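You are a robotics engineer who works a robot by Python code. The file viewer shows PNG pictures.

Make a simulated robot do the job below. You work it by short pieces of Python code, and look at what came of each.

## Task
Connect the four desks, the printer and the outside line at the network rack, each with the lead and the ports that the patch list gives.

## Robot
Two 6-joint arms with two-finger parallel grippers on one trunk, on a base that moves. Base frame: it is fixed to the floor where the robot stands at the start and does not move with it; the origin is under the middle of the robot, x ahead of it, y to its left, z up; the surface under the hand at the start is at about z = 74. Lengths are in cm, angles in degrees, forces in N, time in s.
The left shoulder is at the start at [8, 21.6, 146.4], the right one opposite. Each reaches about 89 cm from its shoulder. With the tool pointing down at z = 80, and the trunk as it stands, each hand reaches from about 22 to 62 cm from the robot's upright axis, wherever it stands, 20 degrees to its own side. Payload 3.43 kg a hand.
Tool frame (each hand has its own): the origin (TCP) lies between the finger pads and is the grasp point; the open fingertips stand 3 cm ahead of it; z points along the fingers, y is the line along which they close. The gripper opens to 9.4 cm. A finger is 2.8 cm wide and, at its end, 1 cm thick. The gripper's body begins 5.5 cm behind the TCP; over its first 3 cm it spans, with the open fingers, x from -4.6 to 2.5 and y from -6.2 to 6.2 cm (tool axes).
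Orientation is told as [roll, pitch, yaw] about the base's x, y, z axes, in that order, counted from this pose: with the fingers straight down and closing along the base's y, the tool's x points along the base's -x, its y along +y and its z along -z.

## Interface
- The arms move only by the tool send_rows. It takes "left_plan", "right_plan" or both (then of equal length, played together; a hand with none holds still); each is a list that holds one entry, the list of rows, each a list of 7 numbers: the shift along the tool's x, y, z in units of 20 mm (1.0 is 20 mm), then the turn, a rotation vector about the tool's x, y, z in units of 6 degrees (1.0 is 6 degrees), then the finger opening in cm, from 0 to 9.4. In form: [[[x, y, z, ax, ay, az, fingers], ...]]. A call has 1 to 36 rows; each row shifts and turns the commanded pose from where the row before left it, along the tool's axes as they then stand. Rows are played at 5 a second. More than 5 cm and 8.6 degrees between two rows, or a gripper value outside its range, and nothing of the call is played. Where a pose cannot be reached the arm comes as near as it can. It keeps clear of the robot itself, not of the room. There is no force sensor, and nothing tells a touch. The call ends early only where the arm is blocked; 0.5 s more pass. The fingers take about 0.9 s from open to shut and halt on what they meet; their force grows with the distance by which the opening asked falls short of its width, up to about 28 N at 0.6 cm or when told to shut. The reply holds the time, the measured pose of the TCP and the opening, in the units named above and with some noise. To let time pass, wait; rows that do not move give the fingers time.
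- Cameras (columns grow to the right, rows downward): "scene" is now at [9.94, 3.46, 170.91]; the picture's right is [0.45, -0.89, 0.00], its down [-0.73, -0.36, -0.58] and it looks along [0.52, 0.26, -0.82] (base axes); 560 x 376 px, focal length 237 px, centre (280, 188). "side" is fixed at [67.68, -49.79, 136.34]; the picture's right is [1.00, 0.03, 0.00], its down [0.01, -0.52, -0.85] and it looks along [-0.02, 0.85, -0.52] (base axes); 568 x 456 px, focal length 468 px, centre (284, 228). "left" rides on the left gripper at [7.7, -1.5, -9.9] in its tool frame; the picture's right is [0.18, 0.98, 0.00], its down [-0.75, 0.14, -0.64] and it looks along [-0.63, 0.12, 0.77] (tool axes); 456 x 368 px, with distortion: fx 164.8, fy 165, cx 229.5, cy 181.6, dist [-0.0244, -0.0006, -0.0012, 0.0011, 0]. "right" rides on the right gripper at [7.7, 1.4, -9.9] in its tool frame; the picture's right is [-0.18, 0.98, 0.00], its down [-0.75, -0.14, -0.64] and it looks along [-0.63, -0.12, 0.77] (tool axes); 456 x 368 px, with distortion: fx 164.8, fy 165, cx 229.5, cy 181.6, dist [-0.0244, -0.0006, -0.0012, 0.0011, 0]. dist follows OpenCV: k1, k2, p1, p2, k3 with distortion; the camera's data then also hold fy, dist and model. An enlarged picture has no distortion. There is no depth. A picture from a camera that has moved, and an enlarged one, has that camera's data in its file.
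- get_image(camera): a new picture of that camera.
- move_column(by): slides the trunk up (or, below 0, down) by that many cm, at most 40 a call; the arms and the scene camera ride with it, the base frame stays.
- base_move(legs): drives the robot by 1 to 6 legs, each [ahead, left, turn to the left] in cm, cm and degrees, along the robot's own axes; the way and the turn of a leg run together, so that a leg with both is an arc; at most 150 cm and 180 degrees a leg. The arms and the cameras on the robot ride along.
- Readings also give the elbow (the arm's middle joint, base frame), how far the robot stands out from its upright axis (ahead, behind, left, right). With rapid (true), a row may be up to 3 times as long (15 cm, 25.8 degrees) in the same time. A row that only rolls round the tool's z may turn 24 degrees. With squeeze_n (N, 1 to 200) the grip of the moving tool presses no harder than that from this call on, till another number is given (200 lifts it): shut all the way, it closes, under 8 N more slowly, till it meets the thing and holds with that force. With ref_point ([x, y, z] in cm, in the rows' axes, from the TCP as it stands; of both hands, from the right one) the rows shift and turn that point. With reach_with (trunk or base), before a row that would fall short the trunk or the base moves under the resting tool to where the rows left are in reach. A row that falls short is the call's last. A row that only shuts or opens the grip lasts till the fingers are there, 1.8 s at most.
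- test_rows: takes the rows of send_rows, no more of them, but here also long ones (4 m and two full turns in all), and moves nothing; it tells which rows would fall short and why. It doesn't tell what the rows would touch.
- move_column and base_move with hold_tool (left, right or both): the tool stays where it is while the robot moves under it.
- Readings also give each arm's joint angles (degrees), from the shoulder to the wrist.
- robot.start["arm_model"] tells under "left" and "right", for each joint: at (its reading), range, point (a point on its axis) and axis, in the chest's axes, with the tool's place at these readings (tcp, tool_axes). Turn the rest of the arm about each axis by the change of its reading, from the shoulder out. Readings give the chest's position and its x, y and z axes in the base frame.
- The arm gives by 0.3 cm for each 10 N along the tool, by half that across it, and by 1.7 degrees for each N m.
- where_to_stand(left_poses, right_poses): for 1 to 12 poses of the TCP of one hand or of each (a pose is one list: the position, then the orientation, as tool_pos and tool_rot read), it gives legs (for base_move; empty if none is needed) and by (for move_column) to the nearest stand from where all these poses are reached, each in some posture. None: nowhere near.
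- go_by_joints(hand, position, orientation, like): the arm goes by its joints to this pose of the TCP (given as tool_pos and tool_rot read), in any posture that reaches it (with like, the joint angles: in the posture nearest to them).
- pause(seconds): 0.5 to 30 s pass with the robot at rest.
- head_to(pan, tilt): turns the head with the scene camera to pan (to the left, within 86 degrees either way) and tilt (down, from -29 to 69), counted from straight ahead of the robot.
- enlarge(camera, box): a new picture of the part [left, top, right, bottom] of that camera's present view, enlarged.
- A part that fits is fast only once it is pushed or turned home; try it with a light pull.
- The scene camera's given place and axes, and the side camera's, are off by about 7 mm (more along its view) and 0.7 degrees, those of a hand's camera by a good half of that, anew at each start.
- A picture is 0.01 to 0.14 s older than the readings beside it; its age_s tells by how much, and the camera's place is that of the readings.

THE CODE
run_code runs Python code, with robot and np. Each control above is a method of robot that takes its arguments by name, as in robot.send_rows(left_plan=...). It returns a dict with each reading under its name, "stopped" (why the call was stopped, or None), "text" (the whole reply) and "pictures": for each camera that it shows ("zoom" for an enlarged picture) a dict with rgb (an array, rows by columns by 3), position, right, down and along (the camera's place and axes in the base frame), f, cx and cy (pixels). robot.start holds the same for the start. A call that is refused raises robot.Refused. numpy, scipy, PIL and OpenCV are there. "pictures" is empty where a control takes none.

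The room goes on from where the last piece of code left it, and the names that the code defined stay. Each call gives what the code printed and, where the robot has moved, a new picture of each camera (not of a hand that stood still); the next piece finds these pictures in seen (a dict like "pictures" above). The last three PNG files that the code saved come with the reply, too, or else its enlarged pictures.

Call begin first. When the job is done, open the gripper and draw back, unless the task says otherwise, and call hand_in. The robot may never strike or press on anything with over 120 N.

Request:
begin()

```text
The code runs in /workdir/runs/start0.
time_s: 0.0
left_tool_pos: [33.79, 45.44, 99.85]
left_tool_rot: [-0.1, 0.0, 0.1]
left_grip_width: 9.42
left_joint angles: [42.8, 1.5, 0.0, 113.8, 0.1, -115.2, -42.7]
left_elbow: [11.36, 24.85, 110.23]
right_tool_pos: [50.45, 3.75, 100.0]
right_tool_rot: [0.0, 0.0, -0.1]
right_grip_width: 9.42
right_joint angles: [-30.8, 23.7, 0.0, 83.4, 0.0, -107.1, 30.8]
right_elbow: [23.54, -12.44, 114.85]
trunk travel left (down, up): [-79.5, 4.5]
robot x, y, heading: [0.19, -0.22, -0.1]
stands out: [55.6, 33.2, 51.5, 31.1]
chest position: [0.01, -0.15, 146.36]
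chest axes: [[1.0, 0.0, -0.0002], [0.0, 1.0, -0.0001], [0.0002, 0.0001, 1.0]]
head pan, tilt: [26.5, 54.7]
at 0 s; pictures: scene, right, left, side
```

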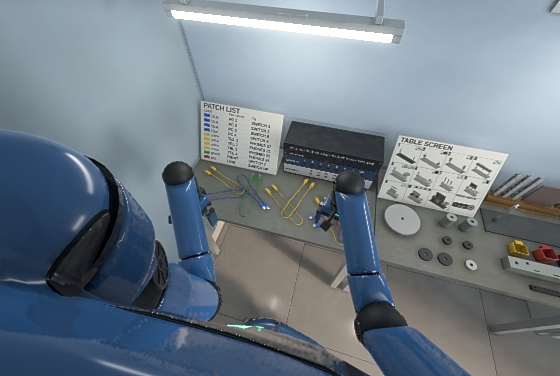

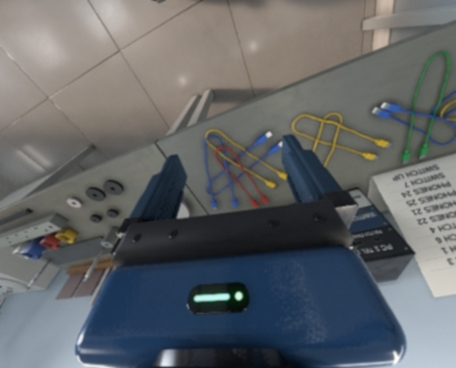

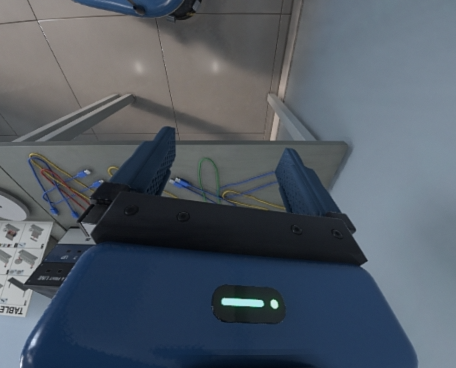

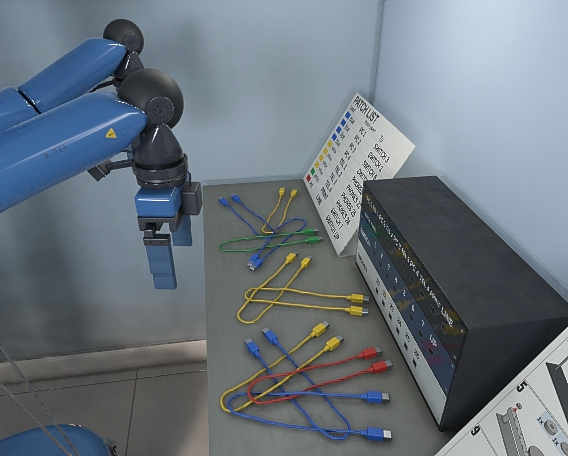

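```python
import time
print(robot.start.keys())
print(robot.start['arm_model'])
from PIL import Image
def sv(name,p):
    Image.fromarray(p['rgb'] if isinstance(p,dict) else p).save(name)
r=robot.enlarge(camera='scene',box=[195,95,290,180]); sv('a.png',r['pictures']['zoom']); print(r['text'])
r=robot.enlarge(camera='scene',box=[275,115,390,195]); sv('b.png',r['pictures']['zoom'])
r=robot.enlarge(camera='side',box=[200,170,480,456]); sv('c.png',r['pictures']['zoom'])
print({k:v for k,v in r['pictures']['zoom'].items() if k!='rgb'}, r['pictures']['zoom']['rgb'].shape)
```

```text
dict_keys(['stopped', 'text', 'time_s', 'left_tool_pos', 'left_tool_rot', 'left_grip_width', 'left_joint angles', 'left_elbow', 'right_tool_pos', 'right_tool_rot', 'right_grip_width', 'right_joint angles', 'right_elbow', 'trunk travel left (down, up)', 'robot x, y, heading', 'stands out', 'chest position', 'chest axes', 'head pan, tilt', 'pictures', 'arm_model'])
{'left': {'at': [42.84, 1.49, 0.0, 113.82, 0.08, -115.17, -42.69], 'range': [[-107.0, 107.0], [-66.0, 124.0], [0.0, 0.0], [2.0, 147.0], [-164.0, 164.0], [-115.0, 115.0], [-172.0, 172.0]], 'point': [[7.97, 21.55, 10.21], [7.97, 21.55, 0.02], [8.18, 21.74, -10.84], [11.38, 24.71, -36.11], [19.28, 32.03, -35.11], [33.59, 45.3, -25.88], [33.61, 45.31, -32.88]], 'axis': [[-0.0002, -0.0001, 1.0], [0.6799, -0.7333, 0.0001], [0.0, 0.0, 0.0], [0.6799, -0.7333, 0.0001], [-0.6629, -0.6146, -0.4276], [0.6795, -0.7337, 0.0013], [-0.0028, -0.0008, 1.0]], 'slides': [False, False, False, False, False, False, False], 'tcp': [33.65, 45.32, -46.38], 'tool_axes': [[-1.0, -0.0019, -0.0028], [-0.0019, 1.0, 0.0008], [0.0028, 0.0008, -1.0]]}, 'right': {'at': [-30.83, 23.69, 0.0, 83.43, 0.0, -107.12, 30.83], 'range': [[-107.0, 107.0], [-66.0, 124.0], [0.0, 0.0],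 [2.0, 147.0], [-164.0, 164.0], [-115.0, 115.0], [-172.0, 172.0]], 'point': [[7.97, -21.58, 10.21], [7.97, -21.58, 0.02], [11.73, -19.34, -9.94], [23.39, -12.37, -31.68], [32.67, -6.84, -32.22], [50.39, 3.74, -25.86], [50.39, 3.74, -32.86]], 'axis': [[0.0002, 0.0001, -1.0], [0.5125, -0.8587, 0.0], [0.0, 0.0, 0.0], [0.5125, -0.8587, 0.0], [0.8205, 0.4898, 0.2947], [0.5125, -0.8587, 0.0001], [0.0003, 0.0001, -1.0]], 'slides': [False, False, False, False, False, False, False], 'tcp': [50.39, 3.74, -46.36], 'tool_axes': [[-1.0, 0.0, -0.0003], [0.0, 1.0, 0.0001], [0.0003, 0.0001, -1.0]]}}
4.42 times; it has an f, cx and cy of its own
{'position': array([ 67.68, -49.79, 136.34]), 'right': array([0.9996, 0.0278, 0.    ]), 'down': array([ 0.0144, -0.5192, -0.8546]), 'along': array([-0.0237,  0.8542, -0.5194]), 'f': 745.9, 'cx': 194.7, 'cy': 92.5, 'age_s': 0.079} (456, 568, 3)
at 0 s; pictures: a.png, b.png, c.png
```

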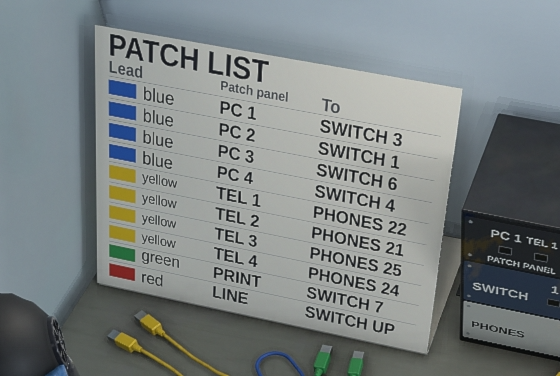

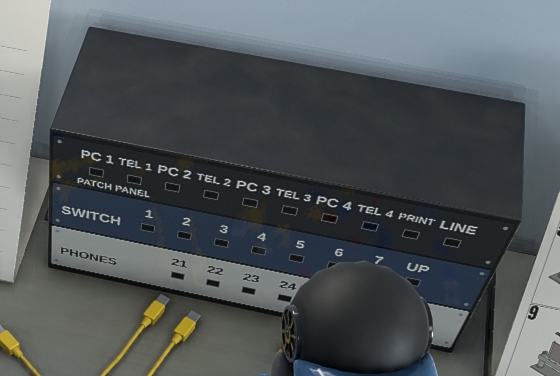

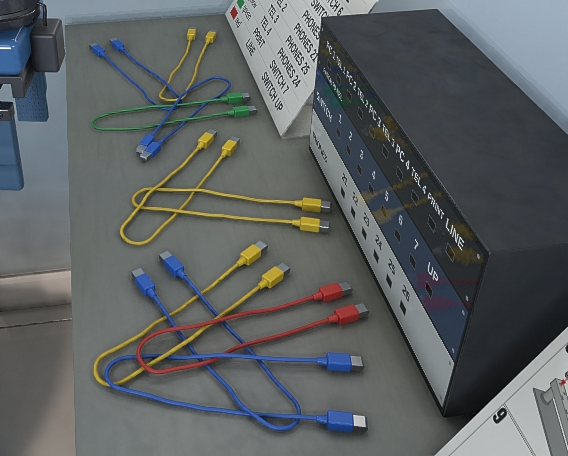

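```python
r=robot.enlarge(camera='side',box=[340,330,435,406]); sv('a.png',r['pictures']['zoom'])
r=robot.enlarge(camera='side',box=[340,385,435,456]); sv('b.png',r['pictures']['zoom'])
r=robot.enlarge(camera='side',box=[350,240,470,400]); sv('c.png',r['pictures']['zoom'])
```

```text
at 0 s; pictures: a.png, b.png, c.png
```

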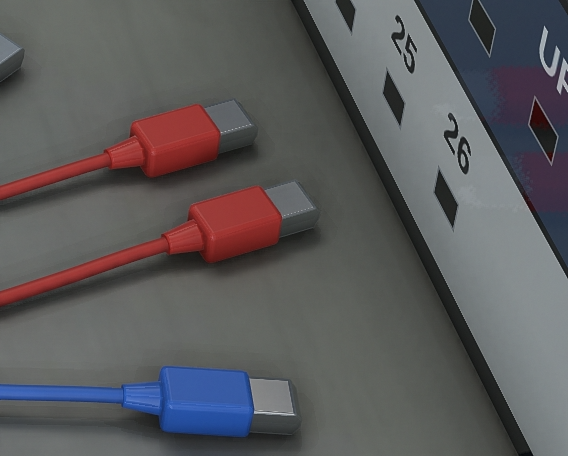

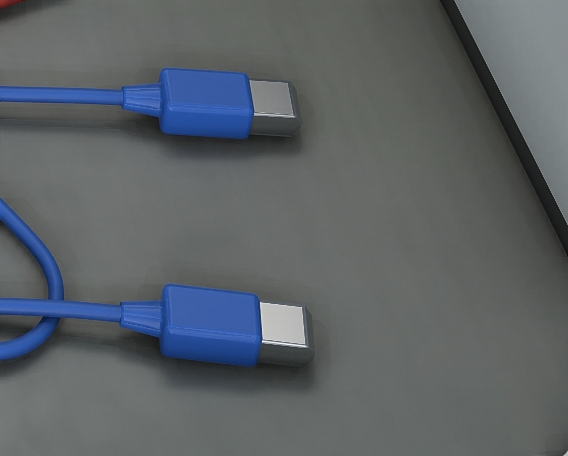

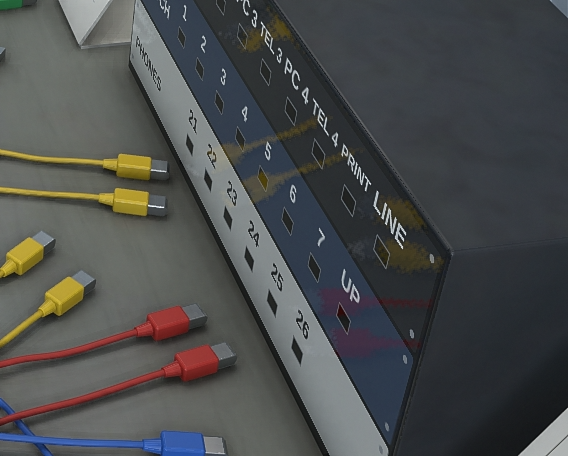

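```python
import cv2, json, pickle
from scipy.spatial.transform import Rotation as Rot
from scipy.optimize import least_squares
np.set_printoptions(precision=2,suppress=True,linewidth=160)
R0=np.array([[-1,0,0],[0,1,0],[0,0,-1.]])
def rpy2R(rpy): return Rot.from_euler('xyz',rpy,degrees=True).as_matrix()@R0
def R2rpy(R): return Rot.from_matrix(R@R0.T).as_euler('xyz',degrees=True)
def ray(p,u,v):
    d=np.array(p['along'])+(u-p['cx'])/p['f']*np.array(p['right'])+(v-p['cy'])/p['f']*np.array(p['down'])
    return np.array(p['position'],float),d/np.linalg.norm(d)
def onz(p,u,v,z):
    o,d=ray(p,u,v); return o+d*(z-o[2])/d[2]
def tri(rays):
    A=np.zeros((3,3));b=np.zeros(3)
    for o,d in rays:
        M=np.eye(3)-np.outer(d,d);A+=M;b+=M@o
    X=np.linalg.solve(A,b)
    return X,[round(float(np.linalg.norm(np.cross(X-o,d))),2) for o,d in rays]
def proj(p,X):
    X=np.asarray(X,float)-p['position']
    z=X@p['along']
    return np.stack([p['cx']+p['f']*(X@p['right'])/z,p['cy']+p['f']*(X@p['down'])/z],-1)
def zoom(cam,box): return robot.enlarge(camera=cam,box=[int(round(b)) for b in box])['pictures']['zoom']
A=zoom('scene',[275,115,390,195]); B=zoom('side',[350,240,470,400]); C=zoom('side',[200,170,480,456])
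for n,a,b in [('LINE',(452,243),(381,252)),('PRINT',(411,235),(348,200)),('PC3',(250,202),(242,37)),('S1',(147,228),(181,37)),('S5',(296,258),(263,179)),('P21',(177,275),(190,144)),('P23',(249,291),(228,218)),('top right',(519,221),(450,252))]:
    print(n,tri([ray(A,*a),ray(B,*b)]))
print('topleft',tri([ray(A,51,130),ray(C,321,17)]))
print('botleft',tri([ray(A,48,266),ray(C,310,162)]))
print('botright',tri([ray(A,451,352),ray(C,444,417)]))
print('backleft',tri([ray(A,90,28),ray(C,436,9)]))
print({k:v for k,v in robot.start['pictures']['right'].items() if k!='rgb'})
sv('a.png',zoom('side',[110,150,230,300]))
sv('b.png',zoom('right',[130,80,340,250]))
sv('c.png',zoom('side',[210,180,330,280]))
```

```text
LINE (array([88.39, -1.34, 91.11]), [0.03, 0.03])
PRINT (array([87.69,  2.38, 91.09]), [0.01, 0.01])
PC3 (array([85.07, 17.46, 90.79]), [0.07, 0.07])
S1 (array([83.25, 26.92, 84.19]), [0.04, 0.04])
S5 (array([86.06, 11.84, 84.39]), [0.0, 0.0])
P21 (array([83.98, 23.16, 77.79]), [0.07, 0.07])
P23 (array([85.29, 15.49, 77.93]), [0.09, 0.09])
top right (array([89.45, -5.84, 95.39]), [0.04, 0.04])
topleft (array([81.44, 37.22, 95.02]), [0.01, 0.01])
botleft (array([82.32, 37.69, 72.18]), [0.58, 0.58])
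botright (array([89.42, -5.96, 75.01]), [0.06, 0.06])
backleft (array([96.82, 40.18, 95.01]), [0.06, 0.06])
{'position': array([ 42.63,   5.23, 109.95]), 'right': array([ 0.18,  0.98, -0.  ]), 'down': array([ 0.75, -0.14,  0.64]), 'along': array([ 0.63, -0.12, -0.77]), 'f': 164.8, 'cx': 229.5, 'cy': 181.6, 'fy': 165.0, 'dist': array([-0.02, -0.  , -0.  ,  0.  ,  0.  ]), 'model': 'radial', 'age_s': 0.069}
at 0 s; pictures: a.png, b.png, c.png
```

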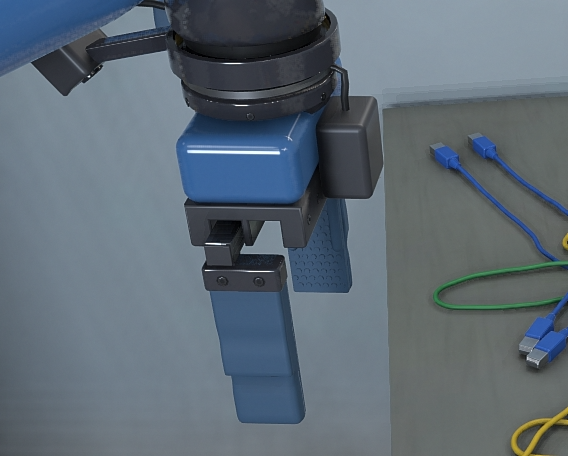

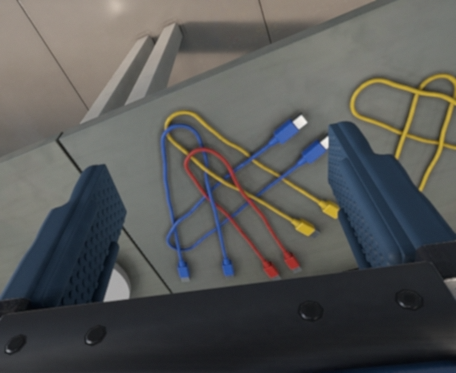

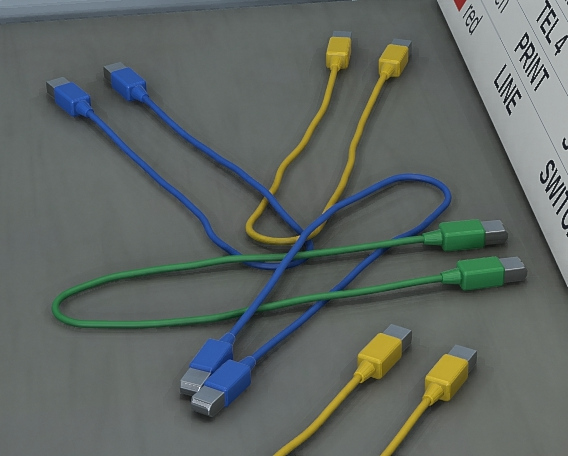

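```python
rs=[robot.pause(seconds=0.5) for i in range(8)]
for k in ['right_tool_pos','right_tool_rot','left_tool_pos','right_joint angles','robot x, y, heading','chest position','right_grip_width']:
    a=np.array([r[k] for r in rs]); print(k,a.mean(0),a.std(0))
ps=[robot.get_image(camera='right') for i in range(4)]
print(ps[0]['text']); print(ps[0].keys())
for p in ps:
    q=p['pictures']['right']; print(q['position'].tolist(),q['along'].tolist(),q['right'].tolist())
for i in range(3):
    q=zoom('right',[130,80,340,250]); print(q['position'].tolist(),q['along'].tolist(),q['right'].tolist(),q['f'],q['cx'],q['cy'])
r=robot.head_to(pan=0,tilt=68); print(r['text'])
sv('a.png',robot.get_image(camera='scene')['pictures']['scene'])
r=robot.head_to(pan=15,tilt=50)
```

```text
right_tool_pos [ 50.45   3.75 100.  ] [0. 0. 0.]
right_tool_rot [ 0.   0.  -0.1] [0. 0. 0.]
left_tool_pos [33.79 45.44 99.85] [0. 0. 0.]
right_joint angles [ -30.8   23.7    0.    83.4    0.  -107.1   30.8] [0. 0. 0. 0. 0. 0. 0.]
robot x, y, heading [ 0.19 -0.22 -0.1 ] [0. 0. 0.]
chest position [  0.01  -0.15 146.36] [0. 0. 0.]
right_grip_width 9.42 0.0
taken
dict_keys(['stopped', 'text', 'taken', 'pictures'])
[42.63, 5.23, 109.95] [0.6315, -0.1189, -0.7662] [0.1844, 0.9829, -0.0006]
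[42.63, 5.23, 109.95] [0.6315, -0.1189, -0.7662] [0.1844, 0.9829, -0.0006]
[42.63, 5.23, 109.95] [0.6315, -0.1189, -0.7662] [0.1844, 0.9829, -0.0006]
[42.63, 5.23, 109.95] [0.6315, -0.1189, -0.7662] [0.1844, 0.9829, -0.0006]
[42.63, 5.23, 109.95] [0.6315, -0.1189, -0.7662] [0.1844, 0.9829, -0.0006] 351.2 216.3 222.2
[42.63, 5.23, 109.95] [0.6315, -0.1189, -0.7662] [0.1844, 0.9829, -0.0006] 351.2 216.3 222.2
[42.63, 5.23, 109.95] [0.6315, -0.1189, -0.7662] [0.1844, 0.9829, -0.0006] 351.2 216.3 222.2
time_s: 5.4
left_tool_pos: [33.78, 45.44, 99.86]
left_tool_rot: [-0.1, 0.0, 0.1]
left_grip_width: 9.42
left_joint angles: [42.8, 1.5, 0.0, 113.8, 0.1, -115.2, -42.7]
left_elbow: [11.36, 24.85, 110.23]
right_tool_pos: [50.45, 3.75, 100.0]
right_tool_rot: [0.0, 0.0, -0.1]
right_grip_width: 9.42
right_joint angles: [-30.8, 23.7, 0.0, 83.4, 0.0, -107.1, 30.8]
right_elbow: [23.54, -12.44, 114.85]
trunk travel left (down, up): [-79.5, 4.5]
robot x, y, heading: [0.19, -0.22, -0.1]
stands out: [55.6, 33.2, 51.5, 31.1]
chest position: [-0.0, -0.15, 146.36]
chest axes: [[1.0, 0.0, -0.0001], [0.0, 1.0, -0.0001], [0.0001, 0.0001, 1.0]]
head pan, tilt: [-0.1, 67.9]
at 7 s; pictures: scene, side, a.png
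```

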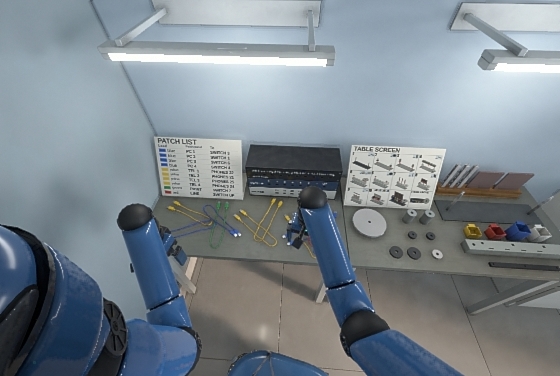

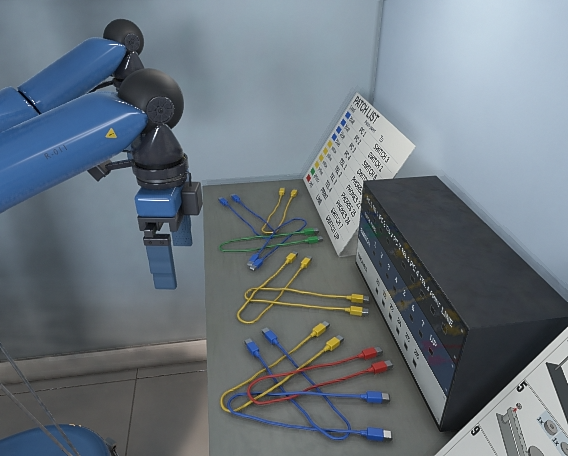

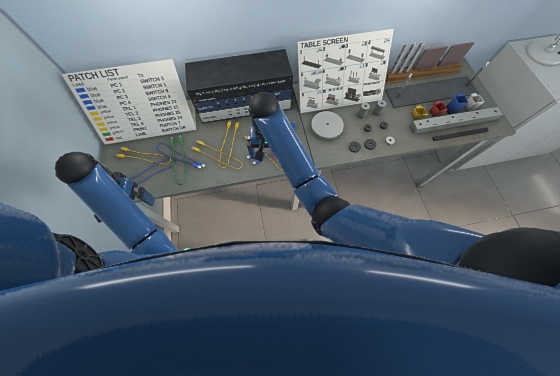

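```python
S=seen['side']; Sc=seen['scene']; Sc0=robot.start['pictures']['scene']
for uv in [(203,183),(208,455),(300,179),(368,178)]: print(uv,onz(S,*uv,74))
for uv in [(157,215),(170,250),(324,270),(559,288),(158,197),(240,200),(345,205),(436,208)]: print(uv,onz(Sc,*uv,74))
print('lampL',tri([ray(Sc,106,60),ray(Sc0,172,17)]),'lampR',tri([ray(Sc,334,65),ray(Sc0,400,42)]))
print('listTL',tri([ray(Sc,154,137),ray(S,357,92)]),'listTR',tri([ray(Sc,243,140),ray(S,416,146)]))
print({k:v for k,v in Sc.items() if k!='rgb'})
AM=robot.start['arm_model']
def fk(hand,q,full=False):
    m=AM[hand]; T=np.eye(4); pts=[]
    for i in range(7):
        a=np.array(m['axis'][i]); p=np.array(m['point'][i])
        pts.append(T[:3,:3]@p+T[:3,3])
        if i==2: continue
        R=Rot.from_rotvec(a/np.linalg.norm(a)*np.radians(q[i]-m['at'][i])).as_matrix()
        Ti=np.eye(4);Ti[:3,:3]=R;Ti[:3,3]=p-R@p; T=T@Ti
    P=T[:3,:3]@np.array(m['tcp'])+T[:3,3]; R=T[:3,:3]@np.array(m['tool_axes']).T
    return (P,R,pts) if full else (P,R)
def ik(hand,P,R,chest,q0):
    # chest: (pos, axes matrix columns)
    cp,cR=chest; Pl=cR.T@(np.array(P)-cp); Rl=cR.T@R
    idx=[0,1,3,4,5,6]; rg=np.array(AM[hand]['range'])[idx]
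    def f(x):
        q=np.zeros(7);q[idx]=x; p,r=fk(hand,q)
        return np.r_[p-Pl,Rot.from_matrix(r@Rl.T).as_rotvec()*20]
    s=least_squares(f,np.clip(np.array(q0,float)[idx],rg[:,0]+.1,rg[:,1]-.1),bounds=(rg[:,0],rg[:,1]),xtol=1e-5,ftol=1e-5)
    q=np.zeros(7);q[idx]=s.x
    return q,np.linalg.norm(s.fun)
print(fk('right',robot.start['right_joint angles']))
sv('a.png',zoom('scene',[150,185,250,265]))
sv('b.png',zoom('scene',[220,185,320,265]))
```

```text
(203, 183) [39.42 78.45 74.  ]
(208, 455) [55.73 -9.9  74.  ]
(300, 179) [68.98 82.11 74.  ]
(368, 178) [90.14 83.42 74.  ]
(157, 215) [57.92 77.23 74.  ]
(170, 250) [43.19 60.99 74.  ]
(324, 270) [51.83 -5.95 74.  ]
(559, 288) [ 68.72 -97.2   74.  ]
(158, 197) [67.9  83.24 74.  ]
(240, 200) [77.11 41.18 74.  ]
(345, 205) [ 87.89 -11.49  74.  ]
(436, 208) [ 97.82 -55.86  74.  ]
lampL (array([ 44.41,  41.59, 154.7 ]), [0.11, 0.11]) lampR (array([ 70.25,   4.89, 147.66]), [0.08, 0.08])
listTL (array([ 84.66,  84.77, 100.09]), [0.17, 0.17]) listTR (array([ 92.33,  41.87, 100.86]), [0.08, 0.08])
{'position': array([ 11.  ,   2.14, 171.57]), 'right': array([ 0.26, -0.97,  0.  ]), 'down': array([-0.74, -0.2 , -0.64]), 'along': array([ 0.62,  0.17, -0.77]), 'f': 236.7, 'cx': 280.0, 'cy': 188.0, 'age_s': 0.092}
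(array([ 50.41,   3.72, -46.37]), array([[-1., -0.,  0.],
       [-0.,  1.,  0.],
       [-0.,  0., -1.]]))
at 7 s; pictures: a.png, b.png
```

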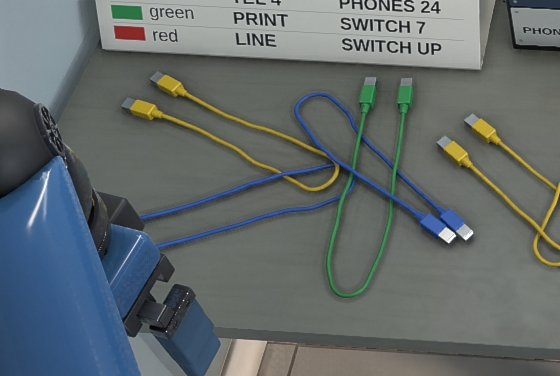

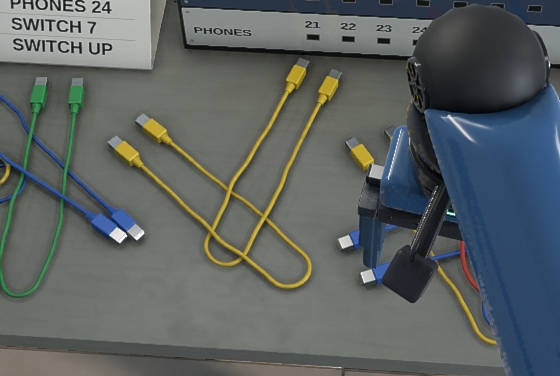

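```python
ST=dict(robot.pause(seconds=0.5))
PSI=10.5
def Rz(a): return Rot.from_euler('z',a,degrees=True).as_matrix()
def W(u,v,z): return Rz(PSI)@np.array([u,v,z],float)
def U(P): return np.asarray(P)@Rz(PSI)   # base -> rack-aligned
def TR(yaw,tilt,roll=0):
    # yaw rel. to rack normal, tilt: fingers lean forward
    return Rz(PSI+yaw)@Rot.from_euler('x',roll,degrees=True).as_matrix()@Rot.from_euler('y',-tilt,degrees=True).as_matrix()@R0
def upd(r):
    for k,v in r.items():
        if k!='pictures': ST[k]=v
    if r.get('stopped'): print('STOPPED:',r['stopped'])
    return r
def pose(h): return np.array(ST[h+'_tool_pos'],float),rpy2R(ST[h+'_tool_rot'])
GR={'left':9.4,'right':9.4}
def mkrows(P,R,wps,g,step=3.0,astep=7.0):
    rows=[]
    for P1,R1 in wps:
        P1=np.asarray(P1,float)
        w=Rot.from_matrix(R.T@R1).as_rotvec()
        n=int(max(1,np.ceil(np.linalg.norm(P1-P)/step-1e-6),np.ceil(np.degrees(np.linalg.norm(w))/astep-1e-6)))
        d=(P1-P)/n; dR=Rot.from_rotvec(w/n).as_matrix()
        for i in range(n):
            rows.append([*map(float,R.T@d/2),*map(float,np.degrees(w/n)/6),float(g)]); R=R@dR
        P=P1
    return rows
def play(h,rows,**kw):
    for i in range(0,len(rows),36):
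        r=upd(robot.send_rows(**{h+'_plan':[rows[i:i+36]]},**kw))
        if r.get('stopped'): break
    return r
def show(h):
    P,R=pose(h); print(h,'uvz',U(P),'rpy',R2rpy(Rz(-PSI)@R),'g',ST[h+'_grip_width'],'q',ST[h+'_joint angles'])
def mv(h,wps,g=None,step=3.0,astep=7.0,quiet=False,**kw):
    if g is not None: GR[h]=g
    P,R=pose(h)
    r=play(h,mkrows(P,R,wps,GR[h],step,astep),**kw)
    if not quiet:
        P,R=pose(h); print(' err',U(P-wps[-1][0]),np.degrees(Rot.from_matrix(R@wps[-1][1].T).as_rotvec()),end=' '); show(h)
    return r
r=mv('left',[(np.array([36,30,102.]),rpy2R([0,0,0]))])
print(r['text'])
r=mv('right',[(np.array([42,-18,102.]),rpy2R([0,0,0]))])
r=upd(robot.base_move(legs=[[0,0,10.6],[12,12,0]])); print(r['text'])
```

```text
err [ 0.41 13.83 -1.94] [ 0.3 -0.7  0.1] left uvz [ 41.27  36.76 100.06] rpy [  0.3  -0.7 -10.4] g 9.42 q [40.4, -0.2, 0.0, 115.9, 0.2, -115.0, -40.2]
time_s: 7.9
left_tool_pos: [33.88, 43.67, 100.06]
left_tool_rot: [0.3, -0.7, 0.1]
left_grip_width: 9.42
left_joint angles: [40.4, -0.2, 0.0, 115.9, 0.2, -115.0, -40.2]
left_elbow: [10.53, 24.09, 110.37]
left hand out of reach, approached as far as the arm can: row 1 (row 1: joint 5 at its end (1 is at the shoulder); short by 1.0 cm and 0.0 degrees)
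right_tool_pos: [50.47, 3.76, 99.97]
right_tool_rot: [0.0, 0.0, -0.1]
right_grip_width: 9.42
right_joint angles: [-30.8, 23.7, 0.0, 83.3, 0.0, -107.1, 30.8]
right_elbow: [23.54, -12.44, 114.85]
left joints allow a turn about the tool's z of: [130.0, -210.0]
trunk travel left (down, up): [-79.5, 4.5]
robot x, y, heading: [0.19, -0.22, -0.1]
stands out: [55.7, 33.2, 49.8, 31.1]
chest position: [0.01, -0.14, 146.36]
chest axes: [[1.0, 0.0, -0.0002], [0.0, 1.0, -0.0002], [0.0002, 0.0002, 1.0]]
head pan, tilt: [15.0, 49.9]
 err [ 4.97  8.26 -1.02] [ 0.1 -0.  -0.1] right uvz [ 42.99 -17.09 100.98] rpy [  0.1   0.  -10.6] g 9.42 q [-18.7, 8.7, 0.0, 106.7, 0.1, -115.4, 18.7]
time_s: 12.2
left_tool_pos: [34.43, 63.38, 99.89]
left_tool_rot: [0.3, -0.5, 10.9]
left_grip_width: 9.42
left_joint angles: [40.4, -0.2, 0.0, 115.8, 0.2, -115.1, -40.3]
left_elbow: [15.4, 39.83, 110.08]
right_tool_pos: [55.47, 14.06, 101.03]
right_tool_rot: [0.2, -0.5, 11.1]
right_grip_width: 9.42
right_joint angles: [-18.7, 8.5, 0.0, 107.0, 0.0, -115.0, 18.7]
right_elbow: [28.97, -0.98, 111.08]
trunk travel left (down, up): [-79.5, 4.5]
robot x, y, heading: [9.22, 14.21, 10.9]
stands out: [50.3, 38.2, 49.9, 37.0]
chest position: [9.44, 14.2, 146.25]
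chest axes: [[0.9818, 0.1901, -0.0013], [-0.1901, 0.9818, -0.0015], [0.001, 0.0018, 1.0]]
head pan, tilt: [15.0, 49.9]
at 12 s; pictures: scene, right, left, side
```

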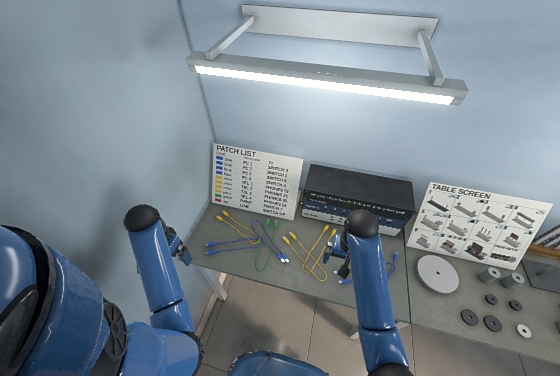

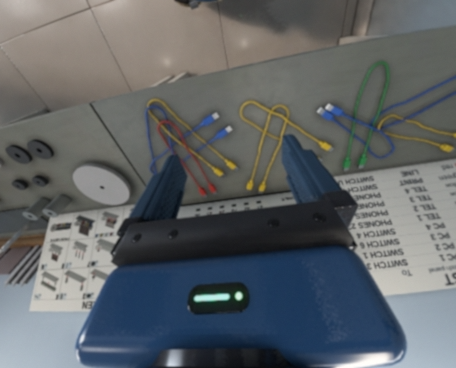

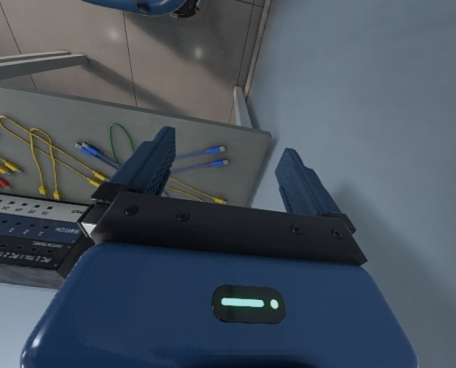

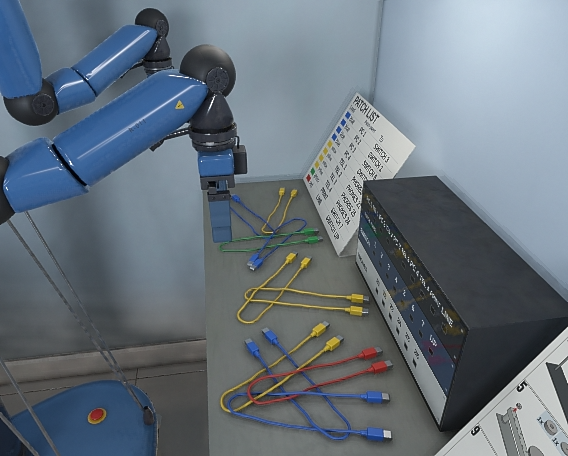

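```python
def chest(): return np.array(ST['chest position'],float),np.array(ST['chest axes'],float).T
print(U(chest()[0]))
def reach_margin(h,P,R,ch):
    # analytic: wrist centre distance, and wrist pitch
    m=AM[h]; cp,cR=ch
    Wc=cR.T@(P-20.5*R[:,2]-cp)-np.array(m['point'][1])
    d=np.linalg.norm(Wc); L1=np.linalg.norm(np.array(m['point'][3])-m['point'][1]); L2=np.linalg.norm(np.array(m['point'][5])-m['point'][3])
    if d>L1+L2-0.5: return -1
    hz=np.hypot(*Wc[:2]); el=np.arctan2(Wc[2],hz)
    b=np.arccos((L2**2+d*d-L1**2)/(2*L2*d)); fa=el+b
    f=np.r_[Wc[:2]/hz*np.cos(fa),np.sin(fa)]
    return np.degrees(np.arccos(f@(cR.T@R[:,2])))
print(reach_margin('right',*pose('right'),chest()))
for cu,cz in [(12,146),(12,136),(12,128),(17,140),(17,132)]:
    ch=(W(cu,12,cz),Rz(PSI))
    print('chest',cu,cz)
    for tilt,z in [(30,77.3),(30,94),(0,77.3),(0,94)]:
        print(' tilt',tilt,'z',z,[[int(reach_margin('right',W(u,v,z),TR(0,tilt),ch)) for u in (56,65,75,84)] for v in (-15,5,20,35)])
```

```text
[ 11.87  12.24 146.25]
108.7489626792318
chest 12 146
 tilt 30 z 77.3 [[33, 32, -1, -1], [38, 33, -1, -1], [43, -1, -1, -1], [-1, -1, -1, -1]]
 tilt 30 z 94 [[63, 64, 59, 49], [67, 65, 59, 47], [73, 66, 56, -1], [69, 58, -1, -1]]
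 tilt 0 z 77.3 [[67, 58, -1, -1], [65, 54, -1, -1], [56, -1, -1, -1], [-1, -1, -1, -1]]
 tilt 0 z 94 [[98, 94, 83, -1], [97, 92, 80, -1], [93, 85, -1, -1], [79, -1, -1, -1]]
chest 12 136
 tilt 30 z 77.3 [[51, 51, 47, 31], [56, 53, 46, -1], [62, 54, 39, -1], [56, -1, -1, -1]]
 tilt 30 z 94 [[82, 81, 76, 68], [85, 82, 76, 66], [89, 82, 73, 58], [85, 76, 58, -1]]
 tilt 0 z 77.3 [[86, 81, 66, -1], [85, 80, -1, -1], [80, 70, -1, -1], [-1, -1, -1, -1]]
 tilt 0 z 94 [[116, 110, 100, 79], [115, 109, 98, -1], [109, 102, 87, -1], [97, 84, -1, -1]]
chest 12 128
 tilt 30 z 77.3 [[66, 66, 62, 52], [70, 67, 61, 50], [75, 68, 58, -1], [71, 61, -1, -1]]
 tilt 30 z 94 [[99, 96, 89, 80], [101, 96, 89, 79], [102, 95, 85, 72], [96, 87, 73, -1]]
 tilt 0 z 77.3 [[100, 96, 85, -1], [99, 94, 82, -1], [95, 87, -1, -1], [82, -1, -1, -1]]
 tilt 0 z 94 [[130, 123, 112, 95], [128, 121, 110, 90], [122, 114, 100, -1], [109, 97, -1, -1]]
chest 17 140
 tilt 30 z 77.3 [[43, 45, 42, 32], [50, 48, 43, -1], [58, 51, 39, -1], [53, -1, -1, -1]]
 tilt 30 z 94 [[73, 75, 73, 66], [79, 77, 73, 66], [86, 80, 72, 61], [83, 75, 62, -1]]
 tilt 0 z 77.3 [[79, 77, 67, -1], [79, 76, 63, -1], [75, 68, -1, -1], [-1, -1, -1, -1]]
 tilt 0 z 94 [[109, 107, 100, 87], [109, 106, 98, 83], [106, 100, 89, -1], [95, 86, -1, -1]]
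chest 17 132
 tilt 30 z 77.3 [[57, 59, 57, 51], [63, 62, 58, 50], [72, 65, 57, -1], [69, 60, -1, -1]]
 tilt 30 z 94 [[90, 90, 86, 79], [94, 92, 86, 79], [99, 92, 84, 74], [95, 87, 75, -1]]
 tilt 0 z 77.3 [[93, 92, 84, -1], [93, 91, 82, -1], [90, 85, 69, -1], [79, -1, -1, -1]]
 tilt 0 z 94 [[125, 121, 112, 100], [124, 119, 110, 97], [119, 113, 102, -1], [108, 99, -1, -1]]
at 12 s; pictures: none, as the robot has not moved
```

```python
def test(h,wps,g=None):
    P,R=pose(h)
    rows=mkrows(P,R,wps,GR[h] if g is None else g,step=6,astep=12)[:36]
    return robot.test_rows(**{h+'_plan':[rows]})
t=test('left',[(W(46,40,106),TR(0,45))]); print(t)
t=test('left',[(W(40,30,116),TR(0,0))]); print(t)
t=test('right',[(W(58,-8,110),TR(0,45))]); print(t)
```

```text
{'stopped': None, 'text': "left hand would fall short: row 2, 3, 4 (row 2: the arm would meet the robot's body; short by 0.7 cm and 2.0 degrees; no clear posture reaches the last pose from here; it does with the base 0.0 cm ahead and 10.0 to the left; it does with the tool turned by [5.0, 12.0, 8.0] degrees about the base axes; with reach_with the robot looks for a place from which the rows are in reach)", 'left hand would fall short': "row 2, 3, 4 (row 2: the arm would meet the robot's body; short by 0.7 cm and 2.0 degrees; no clear posture reaches the last pose from here; it does with the base 0.0 cm ahead and 10.0 to the left; it does with the tool turned by [5.0, 12.0, 8.0] degrees about the base axes; with reach_with the robot looks for a place from which the rows are in reach)", 'pictures': {}}
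{'stopped': None, 'text': 'left hand would fall short: row 1, 2, 3, 4, 5, 6 (row 1: joint 5 at its end (1 is at the shoulder); short by 4.5 cm and 0.0 degrees; no clear posture reaches the last pose from here; with reach_with the robot looks for a place from which the rows are in reach)', 'left hand would fall short': 'row 1, 2, 3, 4, 5, 6 (row 1: joint 5 at its end (1 is at the shoulder); short by 4.5 cm and 0.0 degrees; no clear posture reaches the last pose from here; with reach_with the robot looks for a place from which the rows are in reach)', 'pictures': {}}
{'stopped': None, 'text': 'every row is in reach', 'every row is in reach': '', 'pictures': {}}
at 12 s; pictures: scene, side
```

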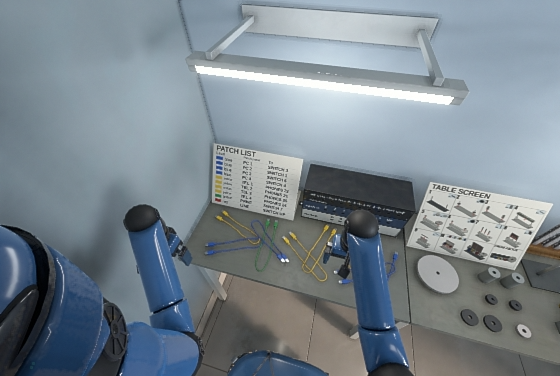

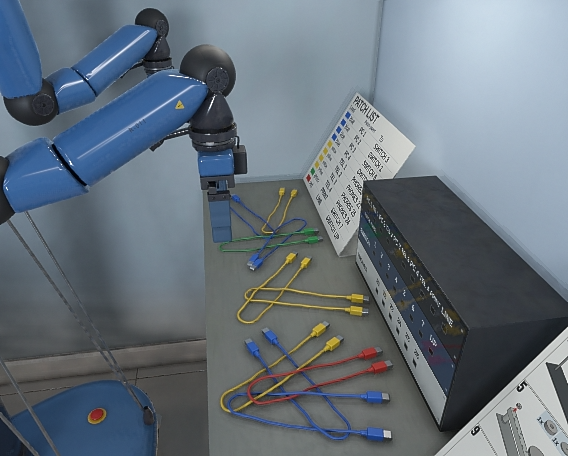

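```python
class NoGo(Exception): pass
def go(h,wps,g=None,**kw):
    t=test(h,wps,g)
    if 'every row is in reach' not in t['text']: raise NoGo(t['text'])
    return mv(h,wps,g,**kw)
go('left',[(W(58,45,110),TR(0,40))])
go('right',[(W(60,-8,111),TR(0,40))])
r=upd(robot.move_column(by=-16)); 
r=upd(robot.base_move(legs=[[4,0,0]])); print(r['text'])
show('left');show('right')
r=upd(robot.head_to(pan=-5,tilt=50))
```

```text
err [ 0.22 -0.19  0.19] [-0.3  -0.06  0.24] left uvz [ 58.22  44.81 110.19] rpy [ -0.4 -40.    0.5] g 9.42 q [23.0, -5.7, 0.0, 132.3, 14.9, -89.0, -18.3]
 err [-0.19 -0.15  0.13] [-0.   0.  -0.1] right uvz [ 59.81  -8.15 111.13] rpy [  0.  -40.   -0.1] g 9.42 q [-2.2, -6.3, 0.0, 135.0, -1.8, -88.7, 2.1]
time_s: 20.1
left_tool_pos: [52.89, 55.35, 94.23]
left_tool_rot: [-0.2, -40.1, 10.9]
left_grip_width: 9.42
left_joint angles: [23.1, -5.9, 0.0, 132.4, 14.9, -88.9, -18.4]
left_elbow: [16.95, 37.5, 94.1]
right_tool_pos: [64.24, 3.69, 95.17]
right_tool_rot: [-0.1, -39.9, 10.6]
right_grip_width: 9.42
right_joint angles: [-2.3, -6.3, 0.0, 134.9, -1.9, -88.8, 2.2]
right_elbow: [25.04, -5.0, 94.19]
trunk travel left (down, up): [-63.5, 20.5]
robot x, y, heading: [13.33, 14.8, 10.7]
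stands out: [51.0, 39.3, 38.6, 37.0]
chest position: [13.26, 14.8, 130.25]
chest axes: [[0.9816, 0.1911, -0.0003], [-0.1911, 0.9816, 0.0], [0.0003, 0.0001, 1.0]]
head pan, tilt: [15.0, 49.9]
left uvz [62.09 44.78 94.23] rpy [ -0.2 -40.1   0.4] g 9.42 q [23.1, -5.9, 0.0, 132.4, 14.9, -88.9, -18.4]
right uvz [63.84 -8.08 95.17] rpy [ -0.1 -39.9   0.1] g 9.42 q [-2.3, -6.3, 0.0, 134.9, -1.9, -88.8, 2.2]
at 21 s; pictures: scene, right, left, side
```

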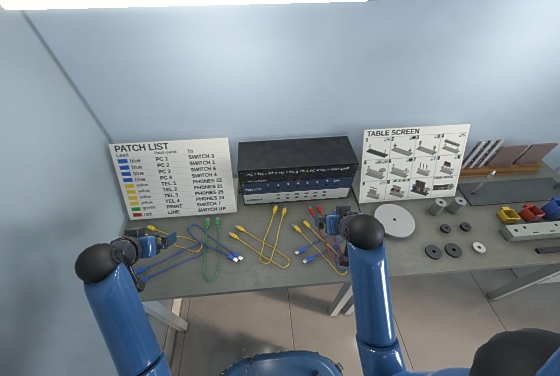

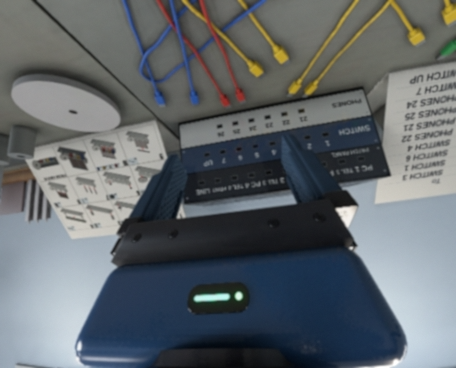

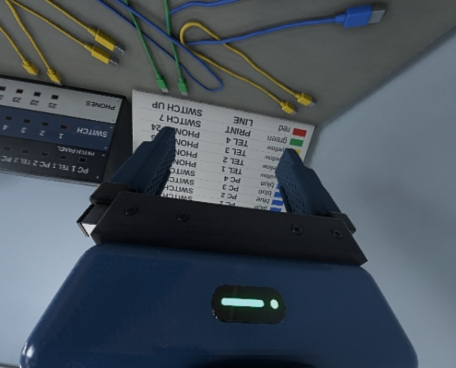

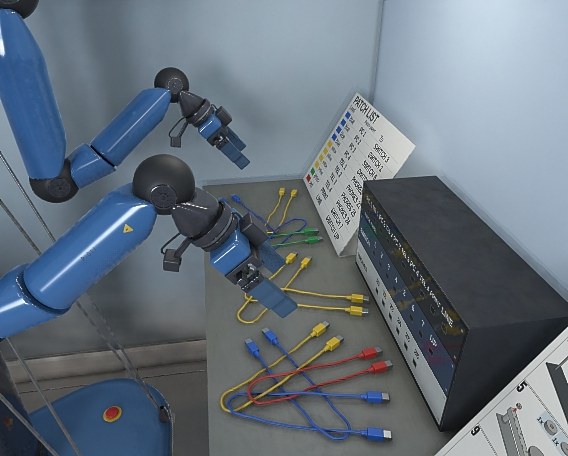

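```python
CAMP={'right':np.array([7.7,1.4,-9.9]),'left':np.array([7.7,-1.5,-9.9])}
SIZE={'right':(456,368),'left':(456,368),'scene':(560,376),'side':(568,456)}
def img(cam): return robot.get_image(camera=cam)['pictures'][cam]
def projd(p,X):
    X=np.asarray(X,float)-p['position']; z=X@p['along']; x=(X@p['right'])/z; y=(X@p['down'])/z
    if 'dist' in p:
        k1,k2,p1,p2,k3=p['dist']; r2=x*x+y*y; s=1+k1*r2+k2*r2*r2
        x,y=x*s+2*p1*x*y+p2*(r2+2*x*x),y*s+p1*(r2+2*y*y)+2*p2*x*y
    return np.stack([p['cx']+p['f']*x,p['cy']+p.get('fy',p['f'])*y],-1)
def look(cam,X,zf=6,p=None):
    if p is None: p=img(cam)
    u,v=projd(p,X); w,h=SIZE[cam]; hw,hh=w/zf/2,h/zf/2
    u=np.clip(u,hw,w-hw); v=np.clip(v,hh,h-hh)
    return zoom(cam,[u-hw,v-hh,u+hw,v+hh])
def flip(p): return p['rgb'][::-1,::-1].copy()
def cat(ims,ax=1):
    ims=[i['rgb'] if isinstance(i,dict) else i for i in ims]
    o=1-ax; m=max(i.shape[o] for i in ims)
    ims=[np.pad(i,[(0,m-i.shape[0] if o==0 else 0),(0,m-i.shape[1] if o==1 else 0),(0,0)]) for i in ims]
    return np.concatenate(ims,ax)
def camrel(h,p):
    P,R=pose(h); return R.T@(p['position']-P), R.T@np.array([p['right'],p['down'],p['along']]).T
for h in ['right','left']:
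    a,b=camrel(h,seen[h]); print(h,a,b.T.round(4).tolist())
go('right',[(W(78,-2,88),TR(0,55))])
t0=time.time()
p=img('right'); a,b=camrel('right',p); print(a,b.T.round(4).tolist())
z1=look('right',W(86.65,0,77.8),6,p); z2=look('right',W(86.65,-2,84.3),6,p); z3=look('right',W(86.65,-2,82),2.5,p)
print(time.time()-t0)
sv('a.png',cat([flip(z1),flip(z2),flip(z3)]))
```

```text
right [  7.68   1.53 -10.03] [[-0.1862, 0.9826, -0.0006], [-0.7523, -0.143, -0.6431], [-0.6319, -0.1193, 0.7658]]
left [ 7.74 -1.43 -9.77] [[0.1848, 0.9827, -0.0012], [-0.7536, 0.1409, -0.6421], [-0.6308, 0.1196, 0.7667]]
 err [-0.06 -0.01  0.16] [-0.15  0.18 -0.26] right uvz [77.94 -2.01 88.16] rpy [ -0.2 -54.8  -0.1] g 9.42 q [-10.7, 4.5, 0.0, 102.2, -11.8, -52.9, 13.7]
[  7.62   1.42 -10.11] [[-0.1834, 0.983, -0.0012], [-0.7538, -0.1414, -0.6416], [-0.631, -0.1168, 0.7669]]
2.6100821495056152
at 23 s; pictures: scene, right, side, a.png
```

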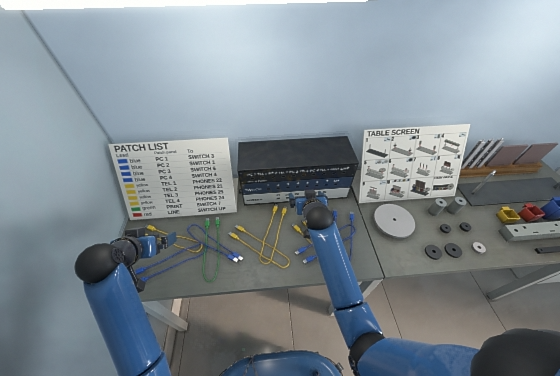

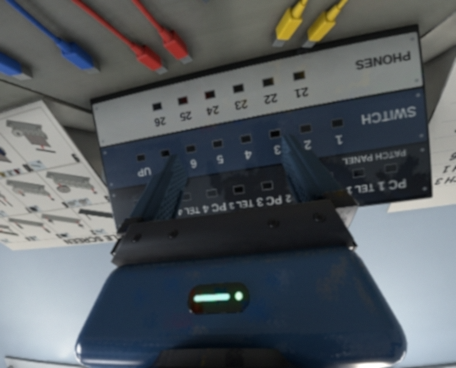

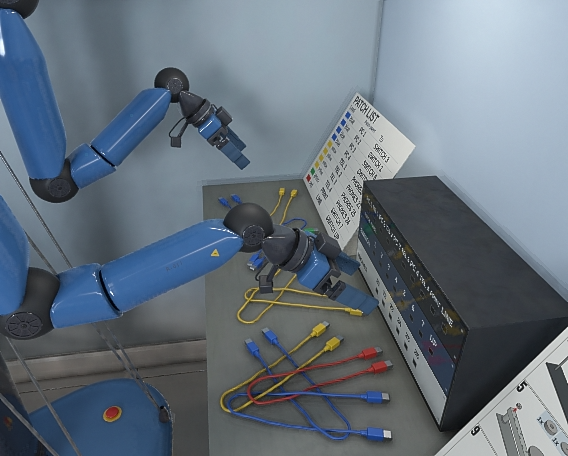

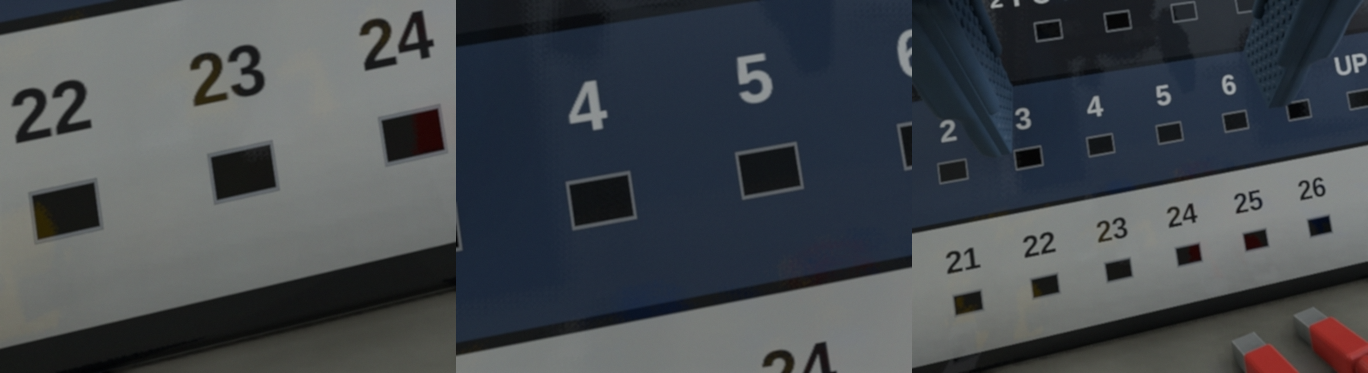

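```python
SP=3.85
PORTS={}
for i,n in enumerate(['PC1','TEL1','PC2','TEL2','PC3','TEL3','PC4','TEL4','PRINT','LINE']): PORTS[n]=(4.5-i,2)
for i,n in enumerate(['S1','S2','S3','S4','S5','S6','S7','UP']): PORTS[n]=(3.5-i if False else 3.0-i,1)
for i,n in enumerate(['P21','P22','P23','P24','P25','P26']): PORTS[n]=(2.0-i,0)
def port0(n):
    s,r=PORTS[n]; return W(86.65,0.2+s*SP,[77.85,84.3,90.9][r])
def rect(p,O,ex,ey,w,h,res):
    # image centred on O; ex to the right, ey down
    xs=(np.arange(int(round(w/res))+1)*res-w/2); ys=(np.arange(int(round(h/res))+1)*res-h/2)
    X=O+xs[None,:,None]*ex+ys[:,None,None]*ey
    uv=projd(p,X).astype(np.float32)-OFF
    return cv2.remap(p['rgb'],uv[...,0],uv[...,1],cv2.INTER_CUBIC if False else cv2.INTER_LINEAR,borderValue=(255,0,255))
OFF=np.float32(0.5)
EX=-W(0,1,0); EY=np.array([0,0,-1.]); EU=W(1,0,0)
im=rect(z3,W(86.65,-2,83),EX,EY,30,20,0.03)
im2=rect(z2,W(86.65,-1.7,84.3),EX,EY,8,4,0.01)
for n in PORTS:
    d=port0(n)-W(86.65,-2,83); cv2.drawMarker(im,(int((d@EX+15)/0.03),int((d@EY+10)/0.03)),(255,255,0),cv2.MARKER_CROSS,12,1)
sv('a.png',im); sv('b.png',im2)
print(z1['f'],z1['cx'],z1['cy'],z1['rgb'].shape)
```

```text
974.8 159.6 753.7 (373, 456, 3)
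at 23 s; pictures: a.png, b.png
```

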